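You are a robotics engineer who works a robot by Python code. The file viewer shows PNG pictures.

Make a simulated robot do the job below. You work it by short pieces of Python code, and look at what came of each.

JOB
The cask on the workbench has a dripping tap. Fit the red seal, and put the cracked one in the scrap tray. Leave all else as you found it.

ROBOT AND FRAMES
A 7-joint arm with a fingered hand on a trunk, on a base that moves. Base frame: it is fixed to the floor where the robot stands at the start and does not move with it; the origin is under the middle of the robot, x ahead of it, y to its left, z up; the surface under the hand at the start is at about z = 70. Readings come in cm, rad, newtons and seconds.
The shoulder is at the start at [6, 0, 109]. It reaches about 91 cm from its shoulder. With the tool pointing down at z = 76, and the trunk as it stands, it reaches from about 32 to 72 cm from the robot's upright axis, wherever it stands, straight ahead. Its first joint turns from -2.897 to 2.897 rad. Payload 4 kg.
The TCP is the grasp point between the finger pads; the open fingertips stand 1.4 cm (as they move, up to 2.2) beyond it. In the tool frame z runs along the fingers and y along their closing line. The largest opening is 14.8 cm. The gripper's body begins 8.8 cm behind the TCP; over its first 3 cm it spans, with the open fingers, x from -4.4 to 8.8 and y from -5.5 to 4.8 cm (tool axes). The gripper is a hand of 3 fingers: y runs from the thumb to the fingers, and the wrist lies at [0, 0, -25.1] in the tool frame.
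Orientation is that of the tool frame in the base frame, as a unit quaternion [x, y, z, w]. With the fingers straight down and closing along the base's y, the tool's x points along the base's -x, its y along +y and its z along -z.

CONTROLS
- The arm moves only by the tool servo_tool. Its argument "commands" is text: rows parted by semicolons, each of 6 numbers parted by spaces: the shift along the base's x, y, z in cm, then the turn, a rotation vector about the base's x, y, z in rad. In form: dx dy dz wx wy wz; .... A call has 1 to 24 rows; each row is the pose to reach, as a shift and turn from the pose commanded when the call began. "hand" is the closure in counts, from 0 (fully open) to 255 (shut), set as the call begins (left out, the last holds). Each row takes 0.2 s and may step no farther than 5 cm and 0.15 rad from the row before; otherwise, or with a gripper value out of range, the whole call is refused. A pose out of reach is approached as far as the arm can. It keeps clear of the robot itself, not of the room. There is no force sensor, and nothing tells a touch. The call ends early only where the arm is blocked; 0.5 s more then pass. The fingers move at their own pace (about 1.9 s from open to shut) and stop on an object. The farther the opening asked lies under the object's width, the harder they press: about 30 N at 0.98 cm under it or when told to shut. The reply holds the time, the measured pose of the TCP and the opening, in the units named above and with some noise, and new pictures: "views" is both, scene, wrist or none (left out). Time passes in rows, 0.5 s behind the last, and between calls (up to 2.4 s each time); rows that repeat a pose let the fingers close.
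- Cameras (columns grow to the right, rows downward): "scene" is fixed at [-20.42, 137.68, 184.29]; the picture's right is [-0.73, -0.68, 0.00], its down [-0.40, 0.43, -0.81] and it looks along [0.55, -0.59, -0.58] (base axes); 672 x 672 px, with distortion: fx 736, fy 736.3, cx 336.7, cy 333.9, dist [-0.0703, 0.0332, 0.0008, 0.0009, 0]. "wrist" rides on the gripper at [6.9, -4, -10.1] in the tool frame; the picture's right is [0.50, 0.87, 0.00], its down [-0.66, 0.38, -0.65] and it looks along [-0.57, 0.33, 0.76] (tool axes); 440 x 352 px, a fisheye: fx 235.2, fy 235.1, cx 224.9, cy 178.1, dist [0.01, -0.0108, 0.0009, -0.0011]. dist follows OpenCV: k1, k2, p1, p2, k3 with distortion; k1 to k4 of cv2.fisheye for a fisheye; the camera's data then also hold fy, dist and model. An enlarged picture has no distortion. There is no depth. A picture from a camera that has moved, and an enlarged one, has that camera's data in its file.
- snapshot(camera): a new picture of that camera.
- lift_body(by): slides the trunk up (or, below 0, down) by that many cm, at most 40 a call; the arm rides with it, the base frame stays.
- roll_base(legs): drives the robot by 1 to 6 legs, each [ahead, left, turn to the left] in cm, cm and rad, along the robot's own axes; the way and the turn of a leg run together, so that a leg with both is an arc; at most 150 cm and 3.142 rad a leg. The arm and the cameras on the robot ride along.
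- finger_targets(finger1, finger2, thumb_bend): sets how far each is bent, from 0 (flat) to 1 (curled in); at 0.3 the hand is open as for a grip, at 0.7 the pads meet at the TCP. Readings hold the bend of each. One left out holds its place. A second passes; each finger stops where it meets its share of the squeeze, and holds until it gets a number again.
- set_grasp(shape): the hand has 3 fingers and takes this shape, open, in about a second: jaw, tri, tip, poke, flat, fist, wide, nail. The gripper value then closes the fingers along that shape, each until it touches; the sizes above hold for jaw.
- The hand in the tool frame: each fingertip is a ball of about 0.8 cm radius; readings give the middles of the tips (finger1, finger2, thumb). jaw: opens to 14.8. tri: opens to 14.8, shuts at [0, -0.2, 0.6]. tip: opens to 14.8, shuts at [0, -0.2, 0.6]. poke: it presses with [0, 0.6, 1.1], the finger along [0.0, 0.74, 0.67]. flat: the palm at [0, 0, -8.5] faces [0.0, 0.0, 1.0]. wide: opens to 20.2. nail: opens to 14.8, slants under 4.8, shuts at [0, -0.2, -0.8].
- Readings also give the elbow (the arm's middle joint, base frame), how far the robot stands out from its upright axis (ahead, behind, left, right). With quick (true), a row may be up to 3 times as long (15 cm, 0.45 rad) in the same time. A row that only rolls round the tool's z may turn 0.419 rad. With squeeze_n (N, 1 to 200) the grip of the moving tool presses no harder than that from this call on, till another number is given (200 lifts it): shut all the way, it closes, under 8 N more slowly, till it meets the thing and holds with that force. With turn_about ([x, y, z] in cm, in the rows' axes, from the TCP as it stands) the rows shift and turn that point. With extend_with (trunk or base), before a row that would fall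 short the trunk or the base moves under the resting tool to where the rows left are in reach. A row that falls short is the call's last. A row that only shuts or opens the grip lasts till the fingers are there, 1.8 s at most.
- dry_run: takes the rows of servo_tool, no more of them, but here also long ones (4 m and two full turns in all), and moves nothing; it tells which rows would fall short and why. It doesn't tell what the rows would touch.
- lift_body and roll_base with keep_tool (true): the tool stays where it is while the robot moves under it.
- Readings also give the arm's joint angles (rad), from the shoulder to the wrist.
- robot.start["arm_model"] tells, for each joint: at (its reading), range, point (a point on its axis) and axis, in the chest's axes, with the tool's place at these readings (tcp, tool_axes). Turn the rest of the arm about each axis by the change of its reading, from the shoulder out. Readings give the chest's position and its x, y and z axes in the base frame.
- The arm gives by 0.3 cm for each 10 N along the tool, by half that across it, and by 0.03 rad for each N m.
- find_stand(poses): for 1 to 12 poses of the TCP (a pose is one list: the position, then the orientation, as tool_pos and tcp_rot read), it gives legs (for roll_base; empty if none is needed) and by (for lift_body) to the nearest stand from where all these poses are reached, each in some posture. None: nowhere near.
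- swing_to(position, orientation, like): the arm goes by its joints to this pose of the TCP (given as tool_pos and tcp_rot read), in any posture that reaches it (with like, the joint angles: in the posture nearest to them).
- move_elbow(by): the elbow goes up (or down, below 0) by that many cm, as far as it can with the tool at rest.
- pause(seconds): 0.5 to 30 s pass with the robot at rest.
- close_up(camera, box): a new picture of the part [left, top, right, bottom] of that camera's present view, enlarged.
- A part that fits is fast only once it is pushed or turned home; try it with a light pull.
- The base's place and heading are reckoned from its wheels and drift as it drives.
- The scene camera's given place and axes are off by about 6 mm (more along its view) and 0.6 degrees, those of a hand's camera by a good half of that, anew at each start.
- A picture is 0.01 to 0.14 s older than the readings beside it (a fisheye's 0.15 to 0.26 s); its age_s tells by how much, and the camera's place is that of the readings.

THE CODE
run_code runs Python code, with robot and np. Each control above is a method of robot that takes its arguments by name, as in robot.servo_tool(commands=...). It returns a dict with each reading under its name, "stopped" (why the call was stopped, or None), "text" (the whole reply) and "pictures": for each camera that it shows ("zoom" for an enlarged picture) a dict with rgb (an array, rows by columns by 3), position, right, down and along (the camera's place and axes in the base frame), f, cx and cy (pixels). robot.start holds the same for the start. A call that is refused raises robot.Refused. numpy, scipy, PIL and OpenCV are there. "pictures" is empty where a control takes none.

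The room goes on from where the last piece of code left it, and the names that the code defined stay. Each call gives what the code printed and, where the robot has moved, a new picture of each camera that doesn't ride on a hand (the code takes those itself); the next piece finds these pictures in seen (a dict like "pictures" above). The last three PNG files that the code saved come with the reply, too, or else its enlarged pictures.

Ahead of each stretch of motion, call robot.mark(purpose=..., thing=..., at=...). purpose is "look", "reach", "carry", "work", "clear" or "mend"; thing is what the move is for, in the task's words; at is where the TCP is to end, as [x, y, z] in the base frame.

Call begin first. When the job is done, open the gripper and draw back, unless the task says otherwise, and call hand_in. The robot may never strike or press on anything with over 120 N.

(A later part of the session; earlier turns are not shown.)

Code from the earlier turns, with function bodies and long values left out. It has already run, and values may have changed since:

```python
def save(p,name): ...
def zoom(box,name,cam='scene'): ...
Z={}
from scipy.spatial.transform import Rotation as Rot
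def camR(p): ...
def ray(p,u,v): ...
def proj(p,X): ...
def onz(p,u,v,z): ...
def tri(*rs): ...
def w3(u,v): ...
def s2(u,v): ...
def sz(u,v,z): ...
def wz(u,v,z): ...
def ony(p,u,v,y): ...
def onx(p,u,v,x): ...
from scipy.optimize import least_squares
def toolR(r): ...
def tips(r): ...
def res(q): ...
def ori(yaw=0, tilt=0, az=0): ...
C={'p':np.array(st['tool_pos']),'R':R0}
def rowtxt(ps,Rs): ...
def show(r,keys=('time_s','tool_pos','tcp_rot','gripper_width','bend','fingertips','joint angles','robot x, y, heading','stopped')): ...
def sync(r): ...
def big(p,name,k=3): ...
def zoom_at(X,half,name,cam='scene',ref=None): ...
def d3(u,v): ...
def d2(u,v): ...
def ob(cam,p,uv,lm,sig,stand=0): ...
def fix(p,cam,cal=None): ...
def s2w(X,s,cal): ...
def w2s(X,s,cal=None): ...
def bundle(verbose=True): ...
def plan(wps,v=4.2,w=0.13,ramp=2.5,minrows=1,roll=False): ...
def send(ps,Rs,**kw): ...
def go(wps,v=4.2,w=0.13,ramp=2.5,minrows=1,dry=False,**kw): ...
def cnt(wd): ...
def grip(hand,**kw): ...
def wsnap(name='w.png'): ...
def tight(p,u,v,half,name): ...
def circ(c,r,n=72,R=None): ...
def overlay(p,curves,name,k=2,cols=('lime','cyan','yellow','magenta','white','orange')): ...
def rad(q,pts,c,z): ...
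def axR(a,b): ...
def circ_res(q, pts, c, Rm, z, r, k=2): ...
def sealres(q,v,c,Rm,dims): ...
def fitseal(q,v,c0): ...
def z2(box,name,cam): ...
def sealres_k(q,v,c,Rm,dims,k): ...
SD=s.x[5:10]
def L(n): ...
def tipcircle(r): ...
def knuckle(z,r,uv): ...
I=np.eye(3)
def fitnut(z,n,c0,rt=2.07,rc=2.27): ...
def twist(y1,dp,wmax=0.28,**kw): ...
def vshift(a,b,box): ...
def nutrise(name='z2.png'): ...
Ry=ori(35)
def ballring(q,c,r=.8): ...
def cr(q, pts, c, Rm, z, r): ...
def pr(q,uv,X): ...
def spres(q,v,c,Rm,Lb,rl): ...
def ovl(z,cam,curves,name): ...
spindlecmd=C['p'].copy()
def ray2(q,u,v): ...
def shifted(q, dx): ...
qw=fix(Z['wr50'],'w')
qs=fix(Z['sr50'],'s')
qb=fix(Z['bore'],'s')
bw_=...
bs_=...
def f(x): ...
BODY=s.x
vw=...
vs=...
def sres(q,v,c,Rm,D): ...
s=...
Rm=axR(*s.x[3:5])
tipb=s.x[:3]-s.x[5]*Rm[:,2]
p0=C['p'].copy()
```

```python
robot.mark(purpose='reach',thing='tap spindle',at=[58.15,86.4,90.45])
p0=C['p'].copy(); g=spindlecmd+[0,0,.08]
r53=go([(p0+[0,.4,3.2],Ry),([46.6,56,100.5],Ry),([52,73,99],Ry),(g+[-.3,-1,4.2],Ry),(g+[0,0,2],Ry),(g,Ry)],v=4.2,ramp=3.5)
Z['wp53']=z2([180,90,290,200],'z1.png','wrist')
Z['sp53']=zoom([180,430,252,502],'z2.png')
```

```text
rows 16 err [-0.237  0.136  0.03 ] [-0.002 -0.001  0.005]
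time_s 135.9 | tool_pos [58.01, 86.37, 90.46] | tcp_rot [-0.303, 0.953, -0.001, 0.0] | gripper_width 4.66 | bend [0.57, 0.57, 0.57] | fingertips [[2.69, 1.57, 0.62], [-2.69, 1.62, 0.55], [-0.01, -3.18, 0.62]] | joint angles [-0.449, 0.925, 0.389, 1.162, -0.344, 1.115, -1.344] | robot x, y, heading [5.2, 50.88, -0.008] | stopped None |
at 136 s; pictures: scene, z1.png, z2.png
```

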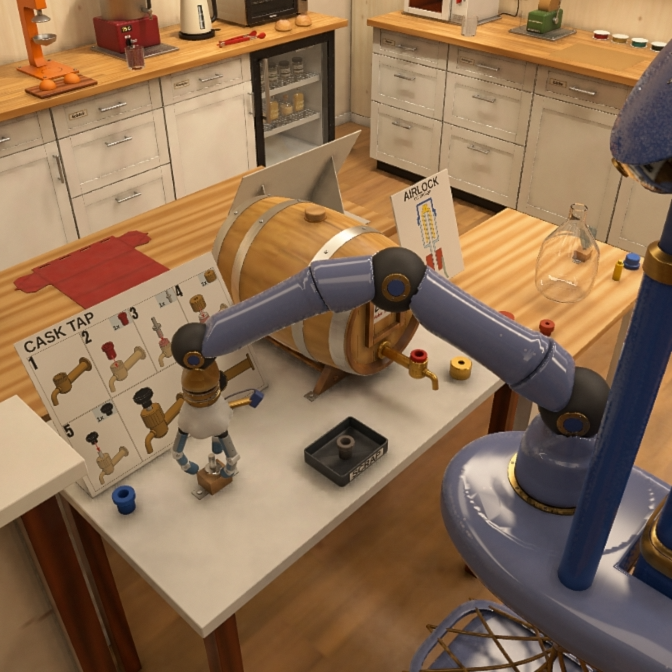

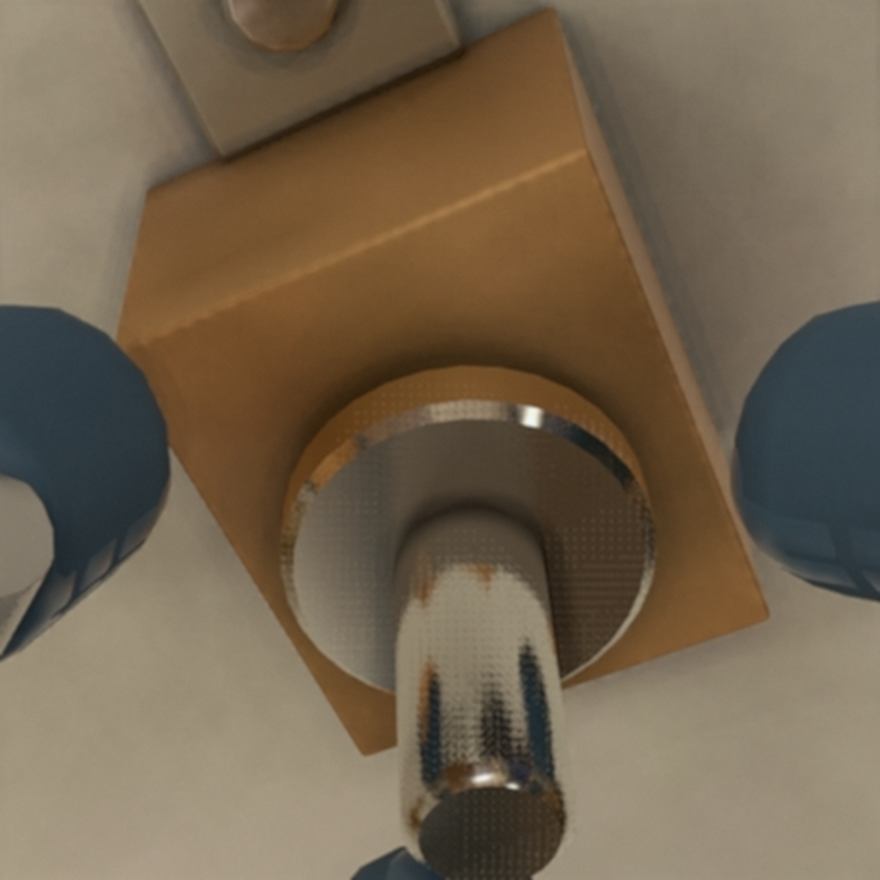

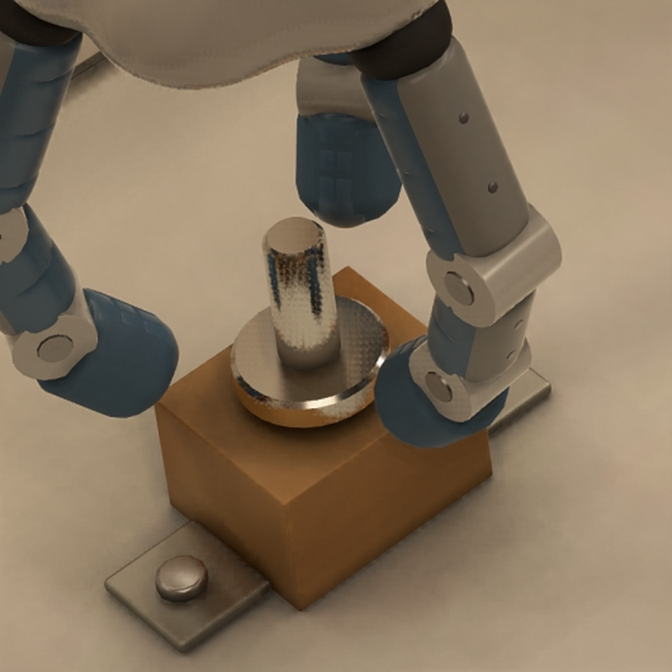

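```python
r54=grip(255,squeeze_n=20); print(tipcircle(r54))
robot.mark(purpose='carry',thing='tap spindle',at=[46.2,43.45,98.1])
p0=C['p'].copy()
ps=[p0+[0,0,d] for d in (.4,1.2,2.4,3.8)]
keep=dict(C); C['p']=ps[-1]
p2,R2=plan([(p0+[-.8,-2,6.5],Ry),([50,70,102],Ry),([46.3,54,104],Ry),([46.3,44.6,103.6],Ry),([46.35,43.36,102.2],Ry)],v=4.0,ramp=3.5); C.update(keep)
r55=send(ps+p2,[Ry]*4+R2)
Z['wp55']=z2([180,90,290,200],'z1.png','wrist')
Z['sp55']=zoom([392,312,452,372],'z2.png')
```

```text
rows 1 err [-0.237  0.116  0.04 ] [-0.002 -0.001  0.005]
time_s 137.8 | tool_pos [58.01, 86.35, 90.47] | tcp_rot [-0.303, 0.953, -0.001, 0.0] | gripper_width 0.89 | bend [0.68, 0.68, 0.68] | fingertips [[1.14, 0.56, 0.43], [-1.09, 0.57, 0.45], [-0.04, -0.93, 0.48]] | joint angles [-0.447, 0.923, 0.389, 1.164, -0.344, 1.114, -1.344] | robot x, y, heading [5.2, 50.87, -0.008] | stopped None | 
[57.857 86.525  1.164 90.017]
rows 19 err [-0.05  0.1  -0.19] [0.    0.    0.005]
time_s 142.1 | tool_pos [46.3, 43.46, 102.01] | tcp_rot [-0.303, 0.953, 0.0, 0.0] | gripper_width 0.64 | bend [0.68, 0.69, 0.69] | fingertips [[1.07, 0.47, 0.51], [-0.96, 0.52, 0.46], [-0.04, -0.7, 0.49]] | joint angles [0.391, 0.098, 0.197, 2.07, -0.019, 0.976, -2.374] | robot x, y, heading [5.2, 50.88, -0.008] | stopped None |
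at 142 s; pictures: scene, z1.png, z2.png
```

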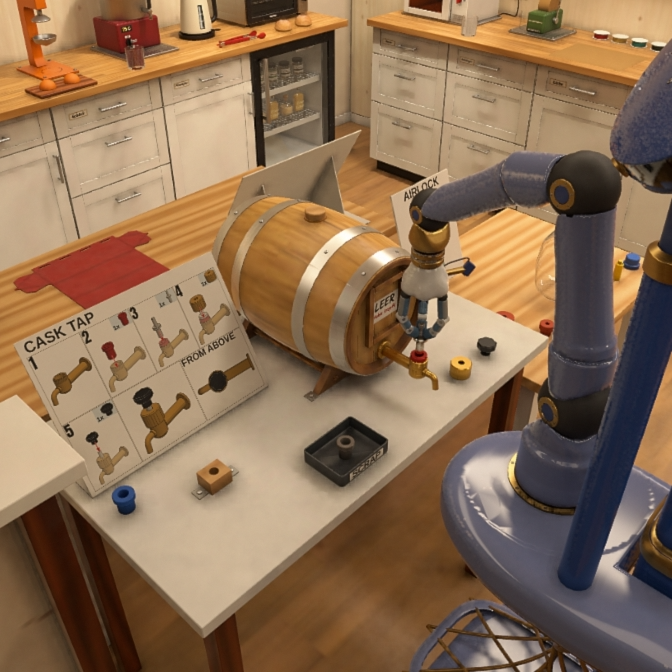

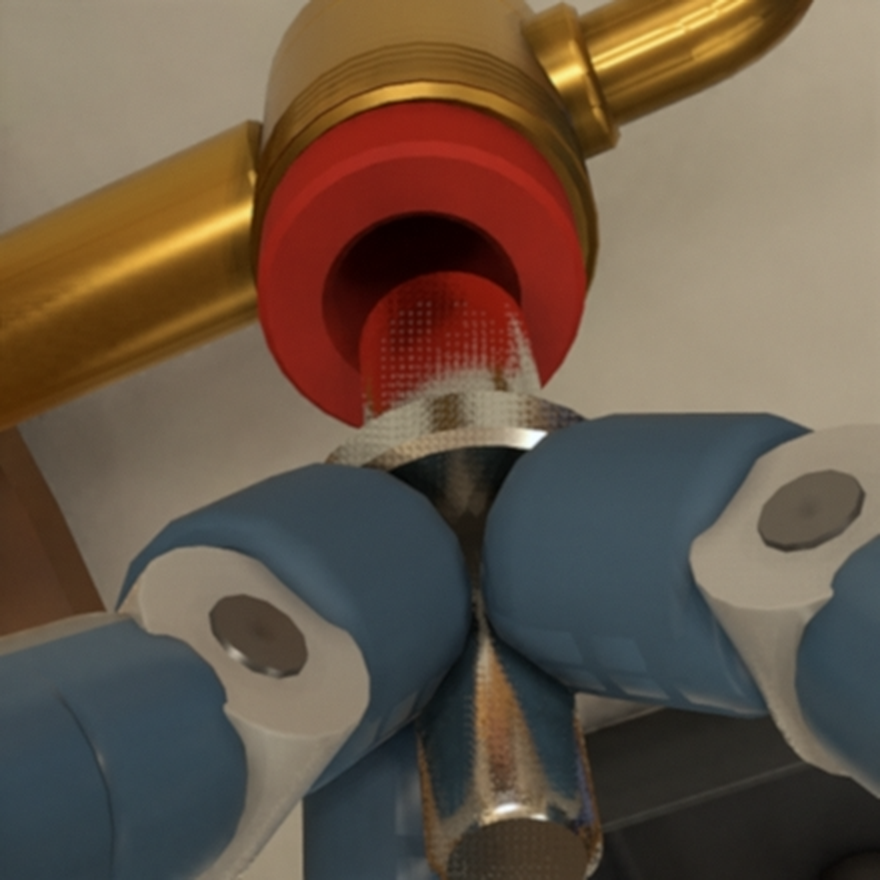

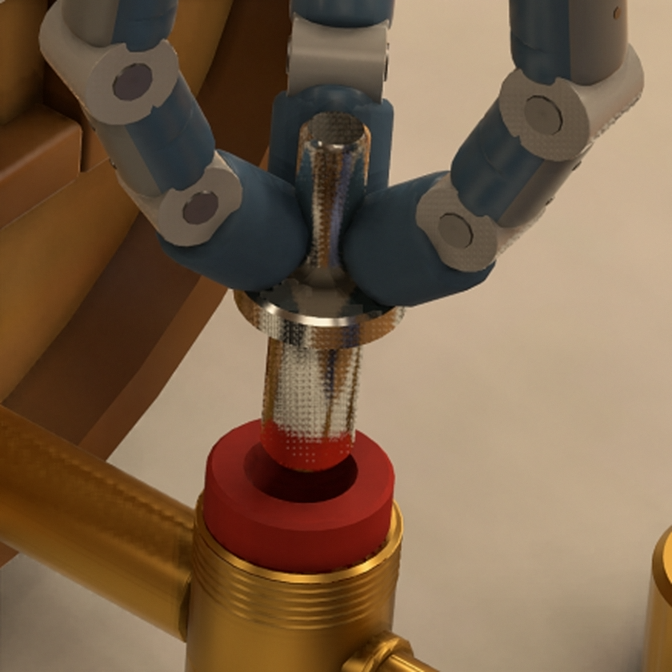

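```python
qw=fix(Z['wp55'],'w');qs=fix(Z['sp55'],'s')
rw=dict(hole=[(323,298),(345,245),(385,218),(425,212),(470,222),(505,255),(521,295),(340,348)],low=[(290,165),(350,117),(425,101),(495,118),(545,160)])
rs_=dict(hole=[(243,466),(255,488),(300,502),(340,494),(357,472)],low=[(204,520),(235,555),(295,572),(355,563),(390,532)])
s=least_squares(lambda x:np.concatenate([np.r_[cr(q,v['hole'],x[:3],I,0,x[3]),cr(q,v['low'],x[:3],I,-1.,x[4])] for q,v in((qw,rw),(qs,rs_))]),[46.2,43.6,95.8,.98,1.65]); print('seal',s.x,np.abs(s.fun).max()); RS=s.x
sw=dict(bot=[(364,328),(392,291),(442,272),(490,284),(520,315)],col=[(335,452),(385,410),(465,391),(530,396),(580,418)],top=(516,870))
ss=dict(bot=[(262,443),(278,464),(305,472),(335,466),(354,446)],col=[(240,315),(270,340),(320,349),(370,341),(400,318)],top=(337,129))
s=least_squares(lambda x:np.r_[spres(qw,sw,x[:3],axR(*x[3:5]),x[5],x[6]),spres(qs,ss,x[:3],axR(*x[3:5]),x[5],x[6])],[46.2,43.6,103.4,0,0,6.8,.79]); print('spindle',s.x,np.abs(s.fun).max())
Rm=axR(*s.x[3:5]); tipb=s.x[:3]-s.x[5]*Rm[:,2]; colc=s.x[:3]-3.57*Rm[:,2]; print('tip',tipb,'collar',colc,'axis',Rm[:,2],'shift',RS[:3]-tipb,RS[:3]-colc)
```

```text
seal [46.253 43.773 95.876  0.968  1.632] 7.471199867054757
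spindle [ 45.914  44.105 103.493  -0.032  -0.024   6.891   0.77 ] 8.2350348346597
tip [46.078 43.887 96.608] collar [45.999 43.992 99.926] axis [-0.024  0.032  0.999] shift [ 0.175 -0.114 -0.732] [ 0.254 -0.219 -4.05 ]
at 142 s; pictures: none, as the robot has not moved
```

```python
Rc=Rot.from_rotvec([.028,.021,0]); Rsp=Rc*Ry
p0=C['p'].copy(); dsh=np.array([.175+.021*5.4,-.114-.028*5.4,0])
r56=send([p0+dsh*.6+[0,0,-.15],p0+dsh+[0,0,-.4]],[Rot.from_rotvec([.017,.013,0])*Ry,Rsp])
Z['wp56']=z2([180,90,290,200],'z1.png','wrist')
Z['sp56']=zoom([392,312,452,372],'z2.png')
d=np.array(r56['tool_pos'])-r55['tool_pos']; print(d)
cv=[circ(RS[:3],RS[3]),circ([RS[0],RS[1],tipb[2]+d[2]],.77),circ([RS[0],RS[1],colc[2]+d[2]],1.5),circ([RS[0],RS[1],103.49+d[2]],.49)]
ovl(Z['wp56'],'w',cv,'z1.png');ovl(Z['sp56'],'s',cv,'z2.png')
```

```text
rows 2 err [ 0.042 -0.015 -0.14 ] [-0.003 -0.001  0.007]
time_s 142.9 | tool_pos [46.68, 43.08, 101.66] | tcp_rot [-0.304, 0.953, 0.015, -0.006] | gripper_width 0.65 | bend [0.68, 0.69, 0.69] | fingertips [[1.07, 0.47, 0.51], [-0.96, 0.52, 0.46], [-0.04, -0.7, 0.49]] | joint angles [0.4, 0.131, 0.194, 2.04, -0.005, 0.998, -2.395] | robot x, y, heading [5.2, 50.87, -0.008] | stopped None | 
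[ 0.38 -0.38 -0.35]
at 143 s; pictures: scene, z1.png, z2.png
```

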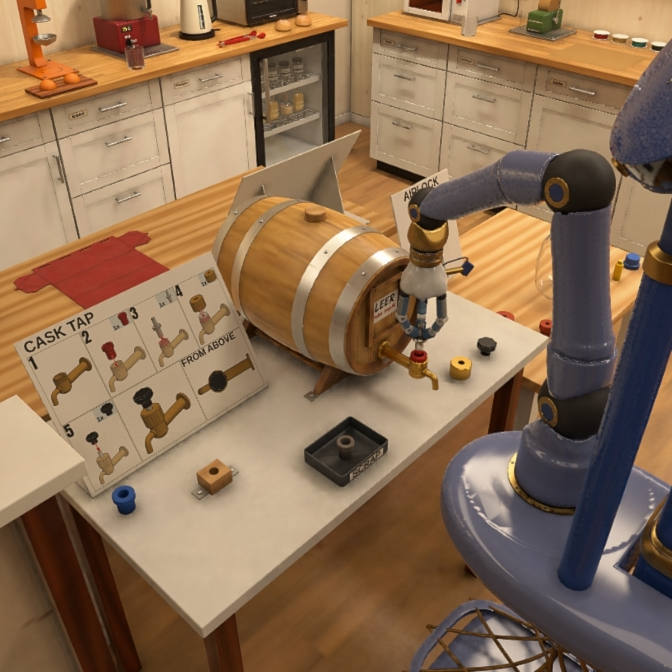

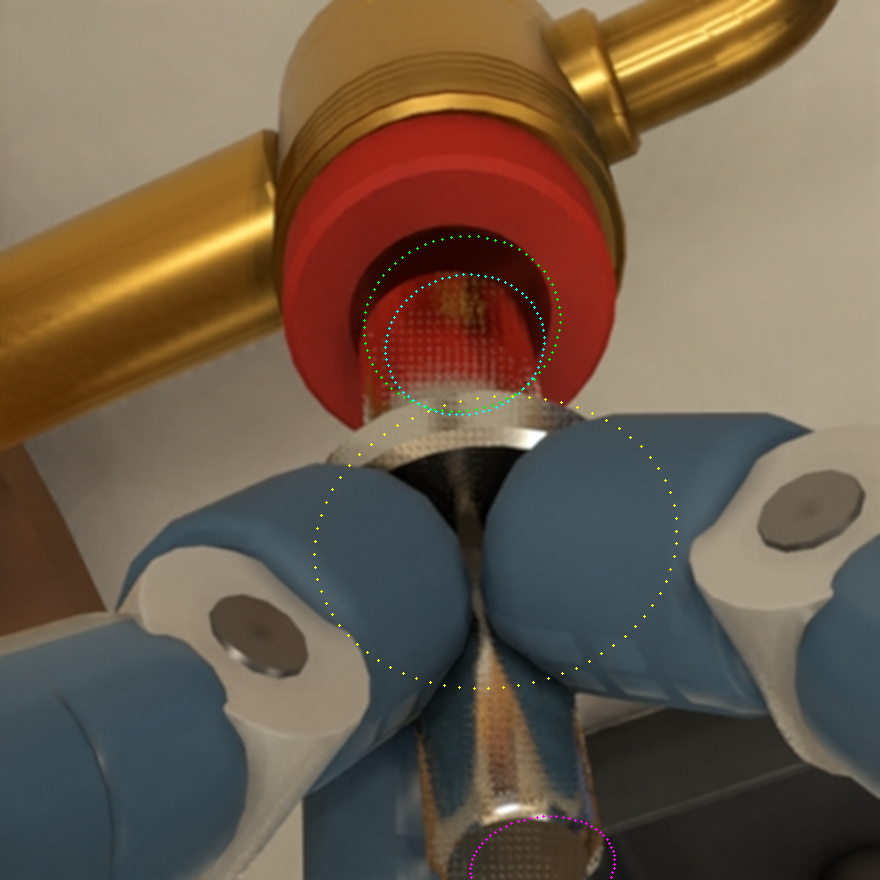

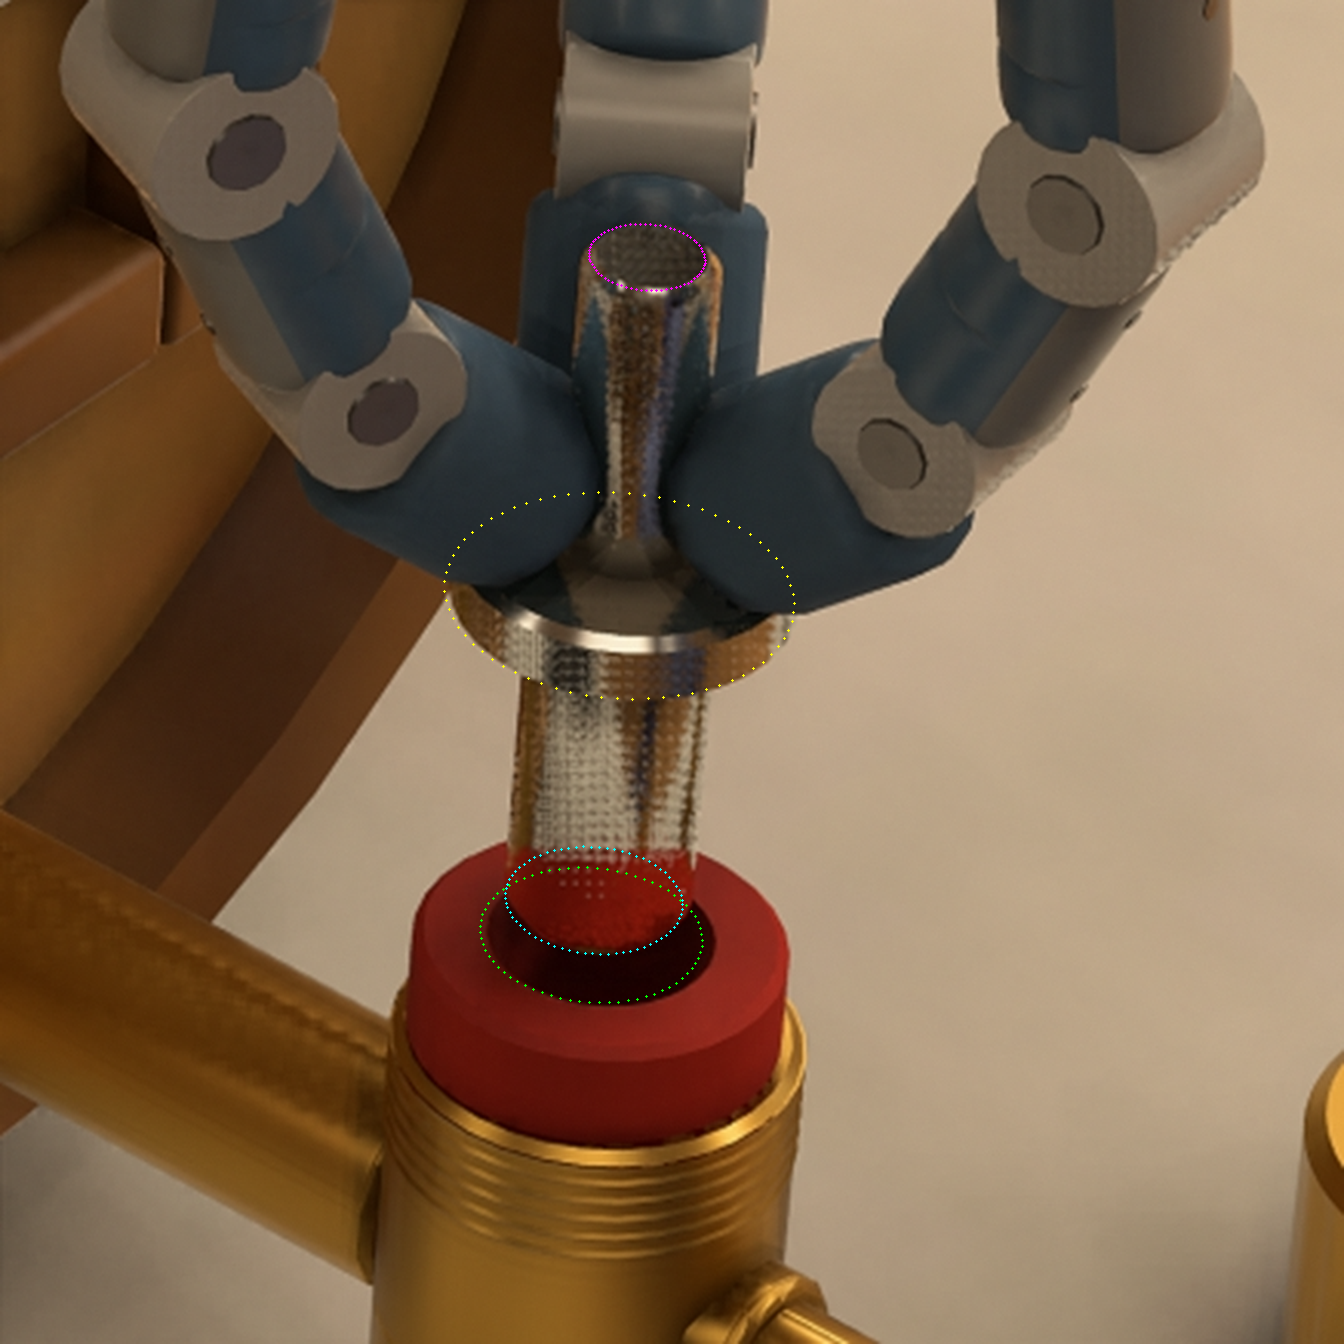

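```python
robot.mark(purpose='work',thing='tap spindle',at=[46.6,43.1,98.0])
p0=C['p'].copy()
r57=send([p0+[-.07,.03,-d] for d in (.35,.8,1.4,2.2,3.0,3.55,3.9)],[Rsp]*7)
Z['wp57']=z2([180,110,290,220],'z1.png','wrist')
Z['sp57']=zoom([392,325,448,381],'z2.png')
```

```text
rows 7 err [-0.068  0.155  0.21 ] [-0.005 -0.001  0.005]
time_s 144.5 | tool_pos [46.5, 43.28, 98.11] | tcp_rot [-0.303, 0.953, 0.014, -0.006] | gripper_width 0.62 | bend [0.68, 0.69, 0.69] | fingertips [[1.07, 0.47, 0.51], [-0.96, 0.52, 0.46], [-0.04, -0.7, 0.49]] | joint angles [0.394, 0.19, 0.19, 2.096, -0.021, 0.885, -2.386] | robot x, y, heading [5.2, 50.88, -0.008] | stopped None |
at 144 s; pictures: scene, z1.png, z2.png
```

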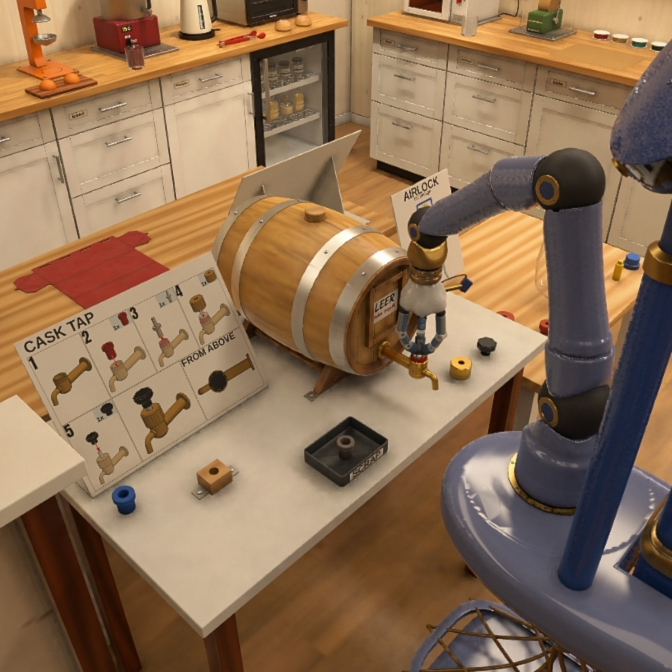

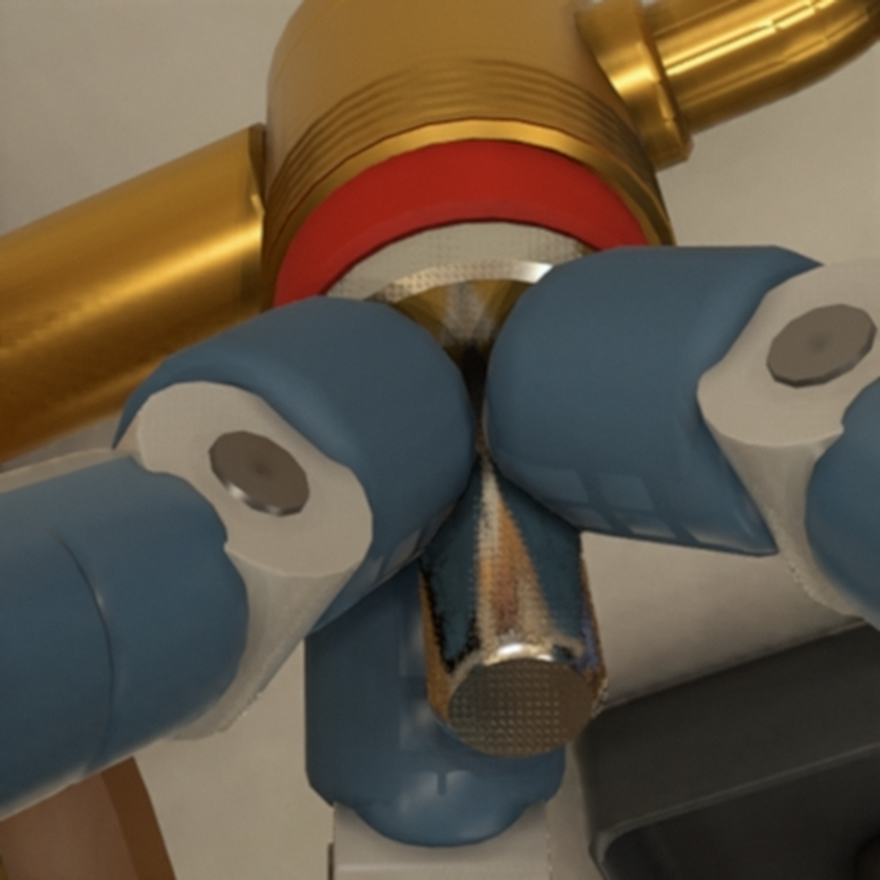

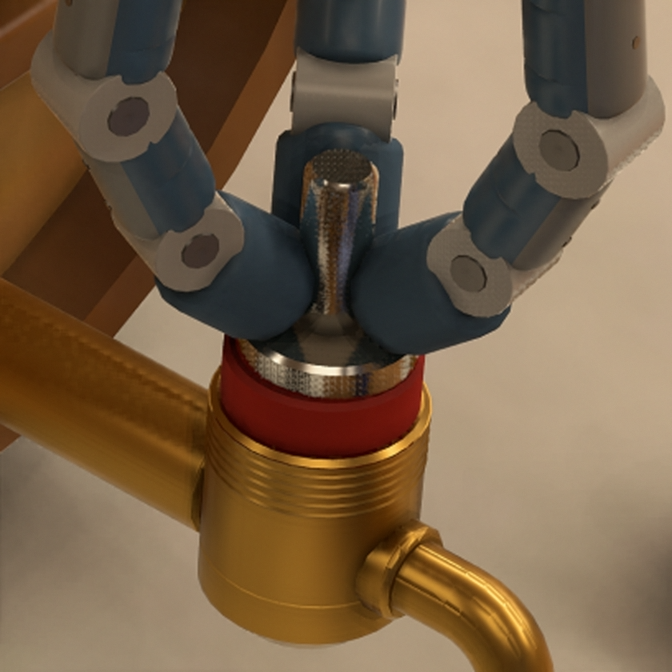

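```python
robot.mark(purpose='clear',thing='tap spindle',at=[46.3,43,102])
r58=grip(cnt(6.0))
Z['wp58']=z2([180,110,290,220],'z1.png','wrist')
Z['sp58']=zoom([392,325,448,381],'z2.png')
Z['nutb']=zoom([436,342,486,392],'z3.png')
```

```text
rows 1 err [-0.028  0.035  0.05 ] [-0.005 -0.001  0.005]
time_s 146.0 | tool_pos [46.54, 43.16, 97.95] | tcp_rot [-0.303, 0.953, 0.014, -0.006] | gripper_width 5.97 | bend [0.53, 0.53, 0.54] | fingertips [[3.37, 1.87, 0.6], [-3.32, 1.95, 0.57], [-0.02, -3.86, 0.63]] | joint angles [0.394, 0.192, 0.19, 2.098, -0.021, 0.88, -2.386] | robot x, y, heading [5.2, 50.88, -0.008] | stopped None |
at 146 s; pictures: scene, z1.png, z2.png, z3.png
```

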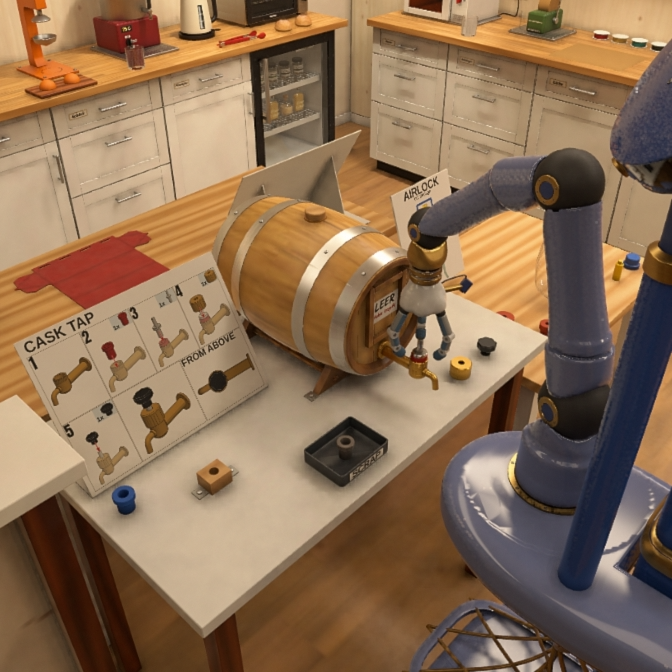

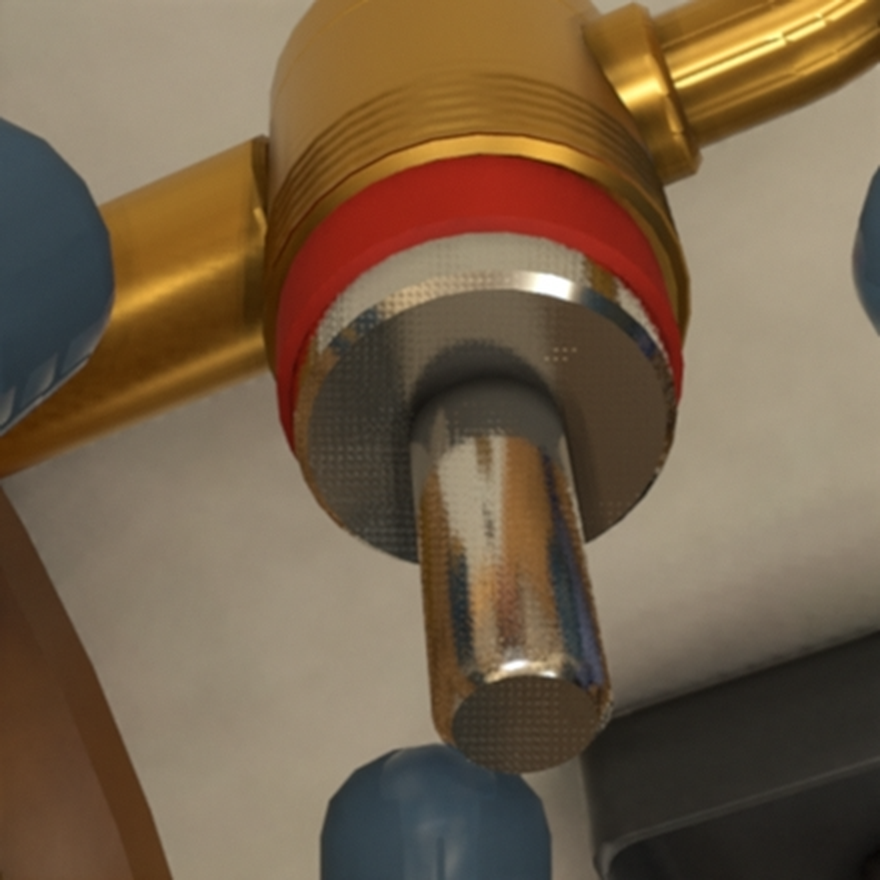

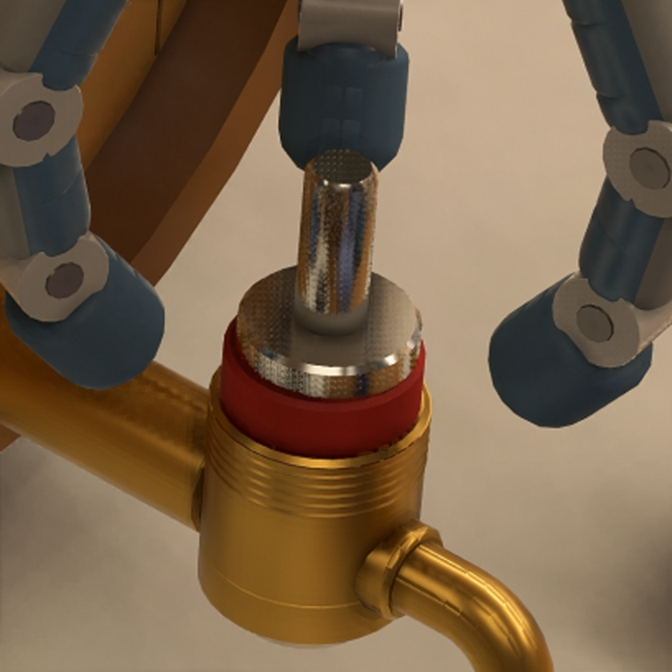

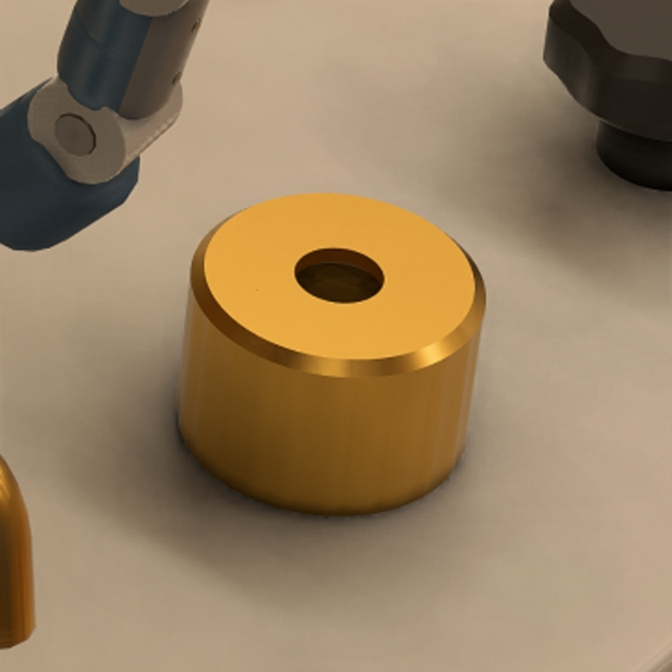

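```python
robot.mark(purpose='reach',thing='tap nut',at=[43.92,31.2,87.0])
p0=C['p'].copy()
r59=go([(p0+[-.1,-.2,4],Ry),([45,36,101],Ry),([44.1,31.5,94],Ry),([44,31,90],Ry),([44,31,87.1],Ry)],v=3.8,ramp=3)
Z['wn59']=z2([175,110,295,230],'z1.png','wrist')
```

```text
rows 10 err [-0.12  0.22 -0.09] [ 0.003 -0.003  0.005]
time_s 148.4 | tool_pos [43.88, 31.22, 87.01] | tcp_rot [-0.303, 0.953, 0.001, 0.002] | gripper_width 5.94 | bend [0.54, 0.54, 0.54] | fingertips [[3.31, 1.92, 0.65], [-3.32, 1.95, 0.57], [-0.02, -3.86, 0.63]] | joint angles [0.59, 0.452, 0.059, 2.136, -0.042, 0.553, -2.69] | robot x, y, heading [5.2, 50.88, -0.008] | stopped None |
at 148 s; pictures: scene, z1.png
```

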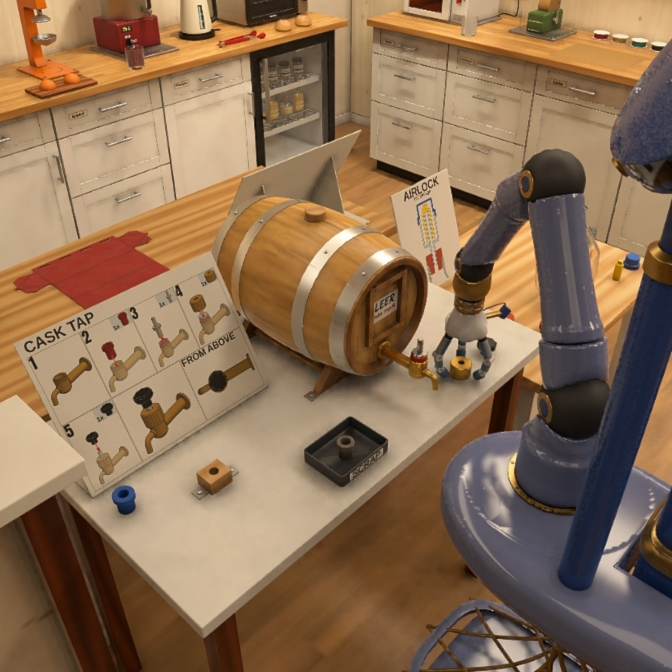

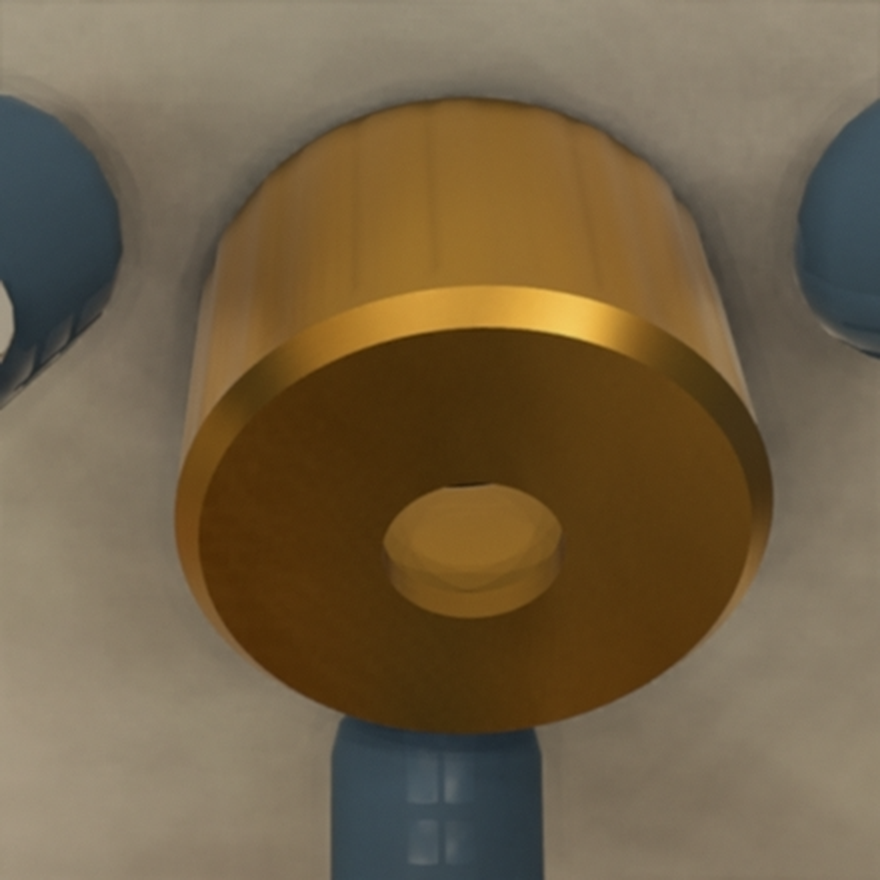

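```python
r60=grip(255,squeeze_n=30); print(tipcircle(r60))
robot.mark(purpose='carry',thing='tap nut',at=[46.3,43.5,97.2])
p0=C['p'].copy()
r61=go([(p0+[0,0,3],ori(36)),([44.4,32.5,99],ori(44)),([45.7,39,103.8],ori(60)),([46.3,43,103.8],ori(66)),([46.35,43.4,102.6],ori(66))],v=3.8,ramp=3)
Z['wn61']=z2([175,90,305,220],'z1.png','wrist')
Z['sn61']=zoom([388,308,458,378],'z2.png')
```

```text
rows 1 err [-0.13  0.24 -0.11] [ 0.003 -0.003  0.005]
time_s 149.9 | tool_pos [43.87, 31.24, 86.99] | tcp_rot [-0.303, 0.953, 0.001, 0.002] | gripper_width 3.94 | bend [0.59, 0.6, 0.6] | fingertips [[2.49, 1.39, 0.52], [-2.28, 1.38, 0.58], [-0.02, -2.59, 0.5]] | joint angles [0.588, 0.452, 0.059, 2.138, -0.044, 0.55, -2.69] | robot x, y, heading [5.2, 50.88, -0.008] | stopped None | 
[43.72  31.27   2.704 86.456]
rows 10 err [-0.16  0.09 -0.03] [0.002 0.001 0.003]
time_s 152.5 | tool_pos [46.19, 43.49, 102.57] | tcp_rot [-0.546, 0.838, 0.001, 0.0] | gripper_width 4.0 | bend [0.59, 0.6, 0.6] | fingertips [[2.37, 1.5, 0.55], [-2.28, 1.38, 0.58], [0.02, -2.51, 0.42]] | joint angles [0.463, 0.091, 0.276, 2.063, -0.03, 0.993, -2.902] | robot x, y, heading [5.2, 50.88, -0.008] | stopped None |
at 153 s; pictures: scene, z1.png, z2.png
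```

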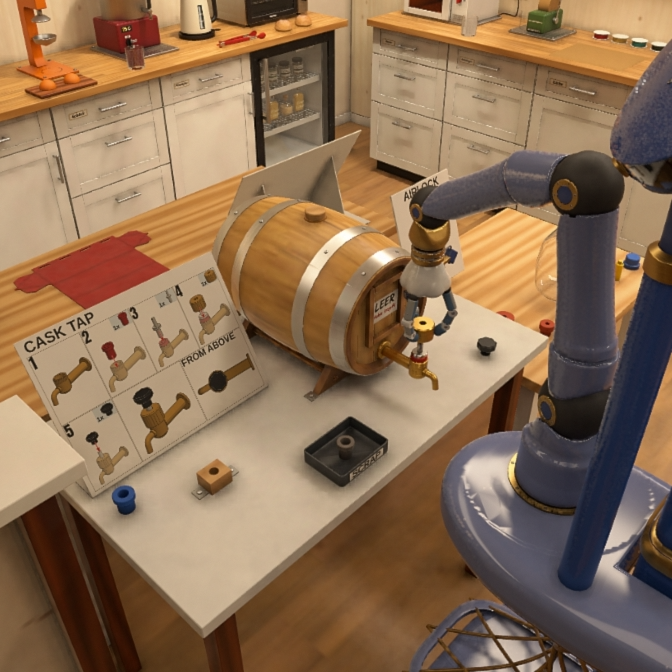

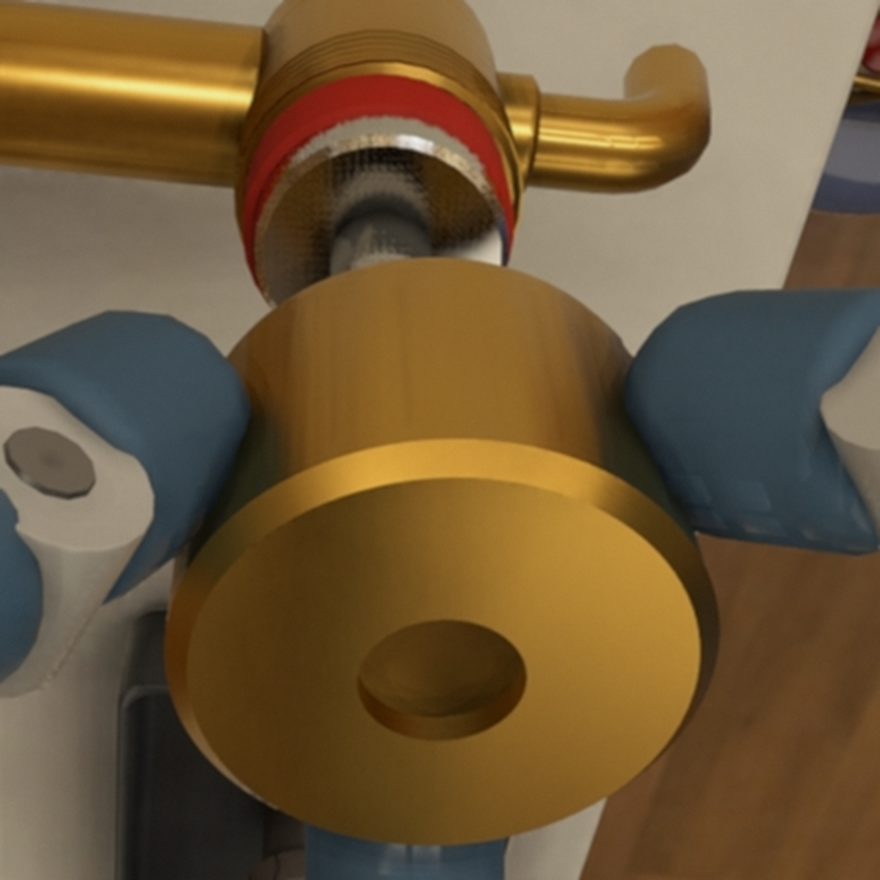

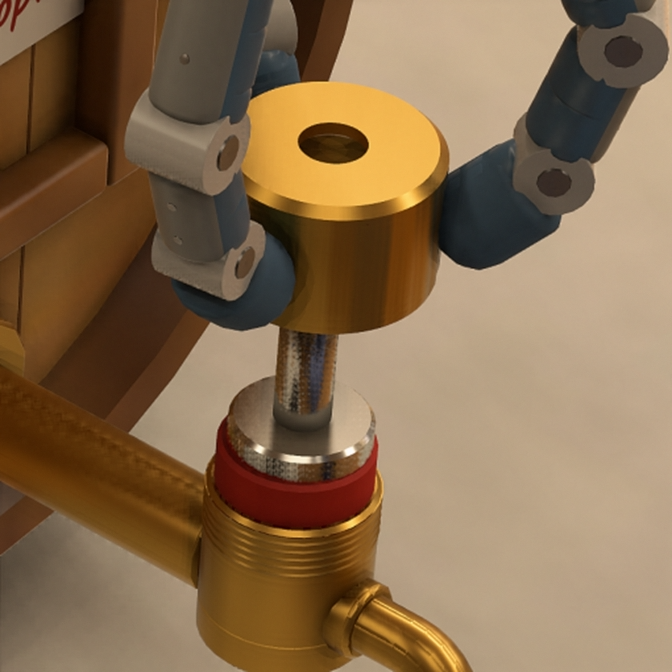

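```python
qw=fix(Z['wn61'],'w');qs=fix(Z['sn61'],'s')
nw_=dict(top=[(187,675),(225,578),(330,500),(450,477),(570,498),(665,568),(700,655),(660,760),(560,825),(430,845),(300,818),(215,750)],hole=[(358,682),(385,637),(445,619),(505,638),(527,677),(500,720),(440,741),(385,724)],low=[(245,332),(330,277),(430,257),(530,275),(610,325)])
ns_=dict(top=[(262,96),(330,81),(400,96),(441,146),(415,188),(340,206),(270,195)],hole=[(298,141),(315,125),(340,123),(368,143),(352,161),(325,163)],low=[(290,330),(340,333),(390,322),(428,295)])
def nres(q,v,c,Rm,x): return np.r_[cr(q,v['top'],c,Rm,0,x[0]),cr(q,v['hole'],c,Rm,0,x[1]),cr(q,v['low'],c,Rm,-x[2],x[0]+.2)]
s=least_squares(lambda x:np.r_[nres(qw,nw_,x[:3],axR(*x[3:5]),x[5:]),nres(qs,ns_,x[:3],axR(*x[3:5]),x[5:])],[46.2,43.6,103,0,0,2.07,.69,3.]); print('nut',s.x,np.abs(s.fun).max()); N=s.x
cw=dict(col=[(268,250),(285,195),(330,158),(385,145),(440,162),(480,200),(497,250)],body=[(235,205),(255,140),(310,85),(380,63),(450,83),(505,135),(526,195)])
cs_=dict(col=[(233,410),(250,440),(300,456),(350,448),(372,422),(355,392),(255,385)],body=[(204,485),(230,518),(295,537),(355,526),(384,492)])
s=least_squares(lambda x:np.concatenate([np.r_[cr(q,v['col'],x[:3],I,0,1.41),cr(q,v['body'],x[3:6],I,0,1.82)] for q,v in((qw,cw),(qs,cs_))]),[46.2,43.6,96.4,46.2,43.6,94.7]); print('collar,body',s.x,np.abs(s.fun).max()); CB=s.x
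print('nut bottom',N[:3]-3*axR(*N[3:5])[:,2])
```

```text
nut [ 45.894  43.731 103.402  -0.013   0.004   2.114   0.697   2.931] 2.730685386327222
collar,body [46.192 43.612 96.423 46.163 43.743 94.781] 4.172849176352708
nut bottom [ 45.882  43.693 100.402]
at 153 s; pictures: none, as the robot has not moved
```

```python
p0=C['p'].copy(); Rn=C['R']
r62=send([p0+[.3*a,-.05*a,-d] for a,d in ((.6,.4),(1,1.2),(1,2.1),(1,2.9),(1,3.5),(1,3.9),(1,4.25))],[Rn]*7)
Z['wn62']=z2([175,90,305,220],'z1.png','wrist')
Z['sn62']=zoom([388,318,458,388],'z2.png')
```

```text
rows 7 err [0.03 0.24 0.08] [0.    0.    0.001]
time_s 154.3 | tool_pos [46.68, 43.59, 98.43] | tcp_rot [-0.545, 0.838, 0.0, 0.0] | gripper_width 3.99 | bend [0.6, 0.6, 0.6] | fingertips [[2.37, 1.5, 0.55], [-2.44, 1.37, 0.51], [0.02, -2.51, 0.42]] | joint angles [0.449, 0.169, 0.274, 2.115, -0.059, 0.866, -2.871] | robot x, y, heading [5.2, 50.87, -0.008] | stopped None |
at 154 s; pictures: scene, z1.png, z2.png
```

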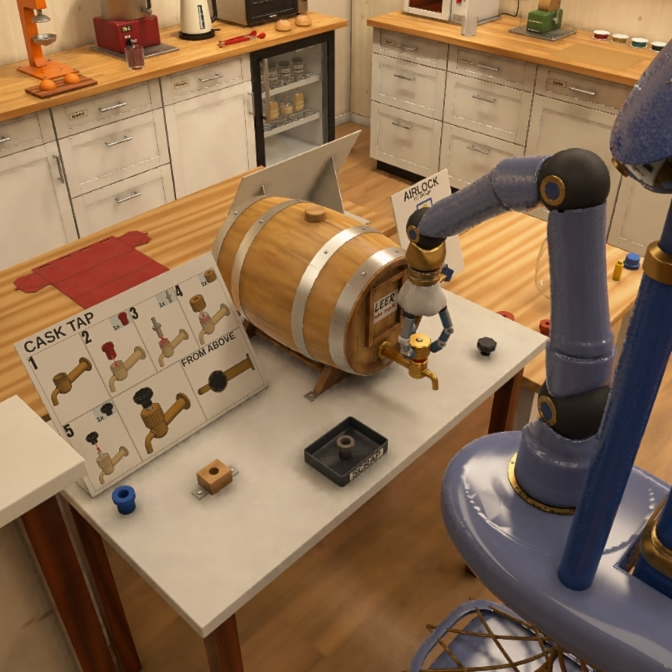

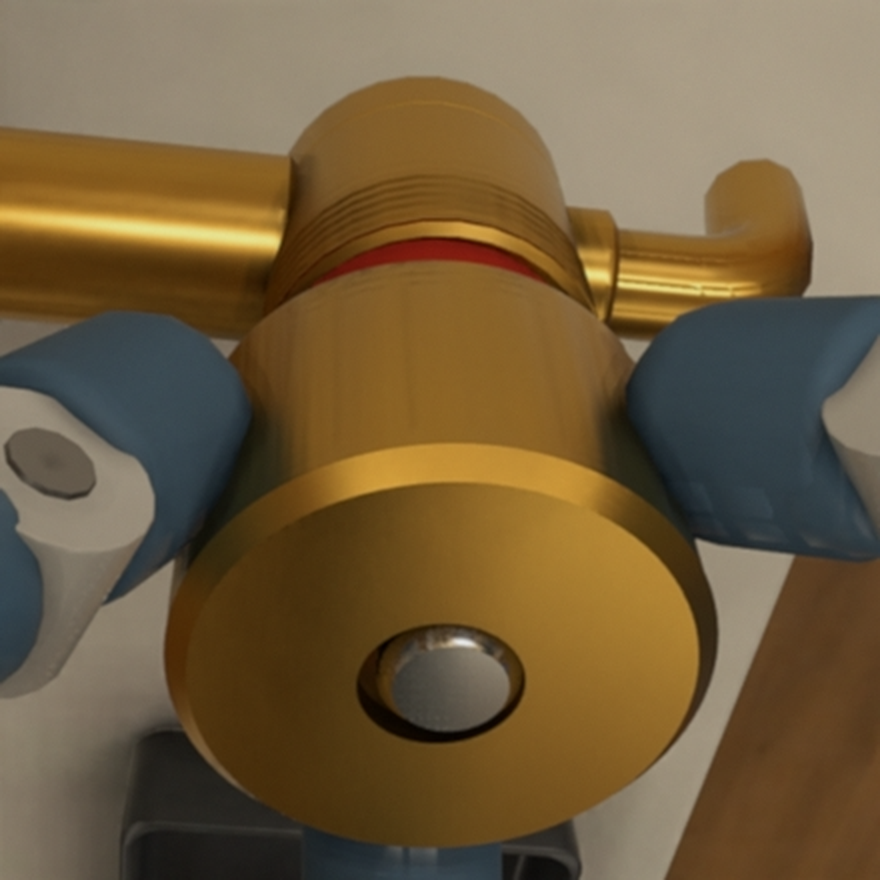

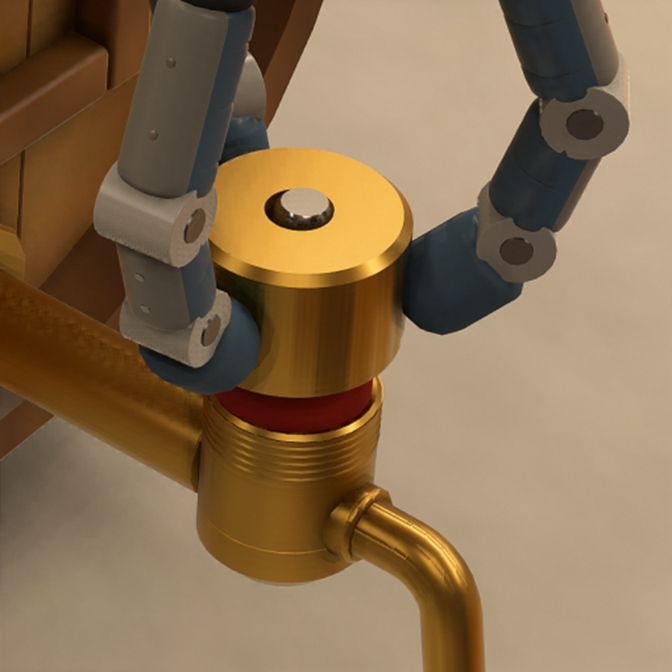

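```python
robot.mark(purpose='work',thing='tap nut',at=[46.55,43.55,96.5])
p0=C['p'].copy()
r63=send([p0+[-.12,0,-d] for d in (.5,1.1,1.6,1.95,2.15)],[Rn]*5)
Z['wn63']=z2([175,110,295,230],'z1.png','wrist')
Z['sn63'],dv=nutrise(); print(dv)
```

```text
rows 5 err [-0.04  0.12  0.39] [0.002 0.001 0.001]
time_s 155.6 | tool_pos [46.49, 43.47, 96.59] | tcp_rot [-0.545, 0.838, 0.001, 0.0] | gripper_width 3.99 | bend [0.6, 0.6, 0.6] | fingertips [[2.37, 1.5, 0.55], [-2.36, 1.3, 0.45], [-0.09, -2.38, 0.52]] | joint angles [0.447, 0.202, 0.269, 2.142, -0.07, 0.805, -2.864] | robot x, y, heading [5.2, 50.88, -0.008] | stopped None | 
(np.float32(0.62949777), np.float64(-14.75))
at 156 s; pictures: scene, z1.png, z2.png
```

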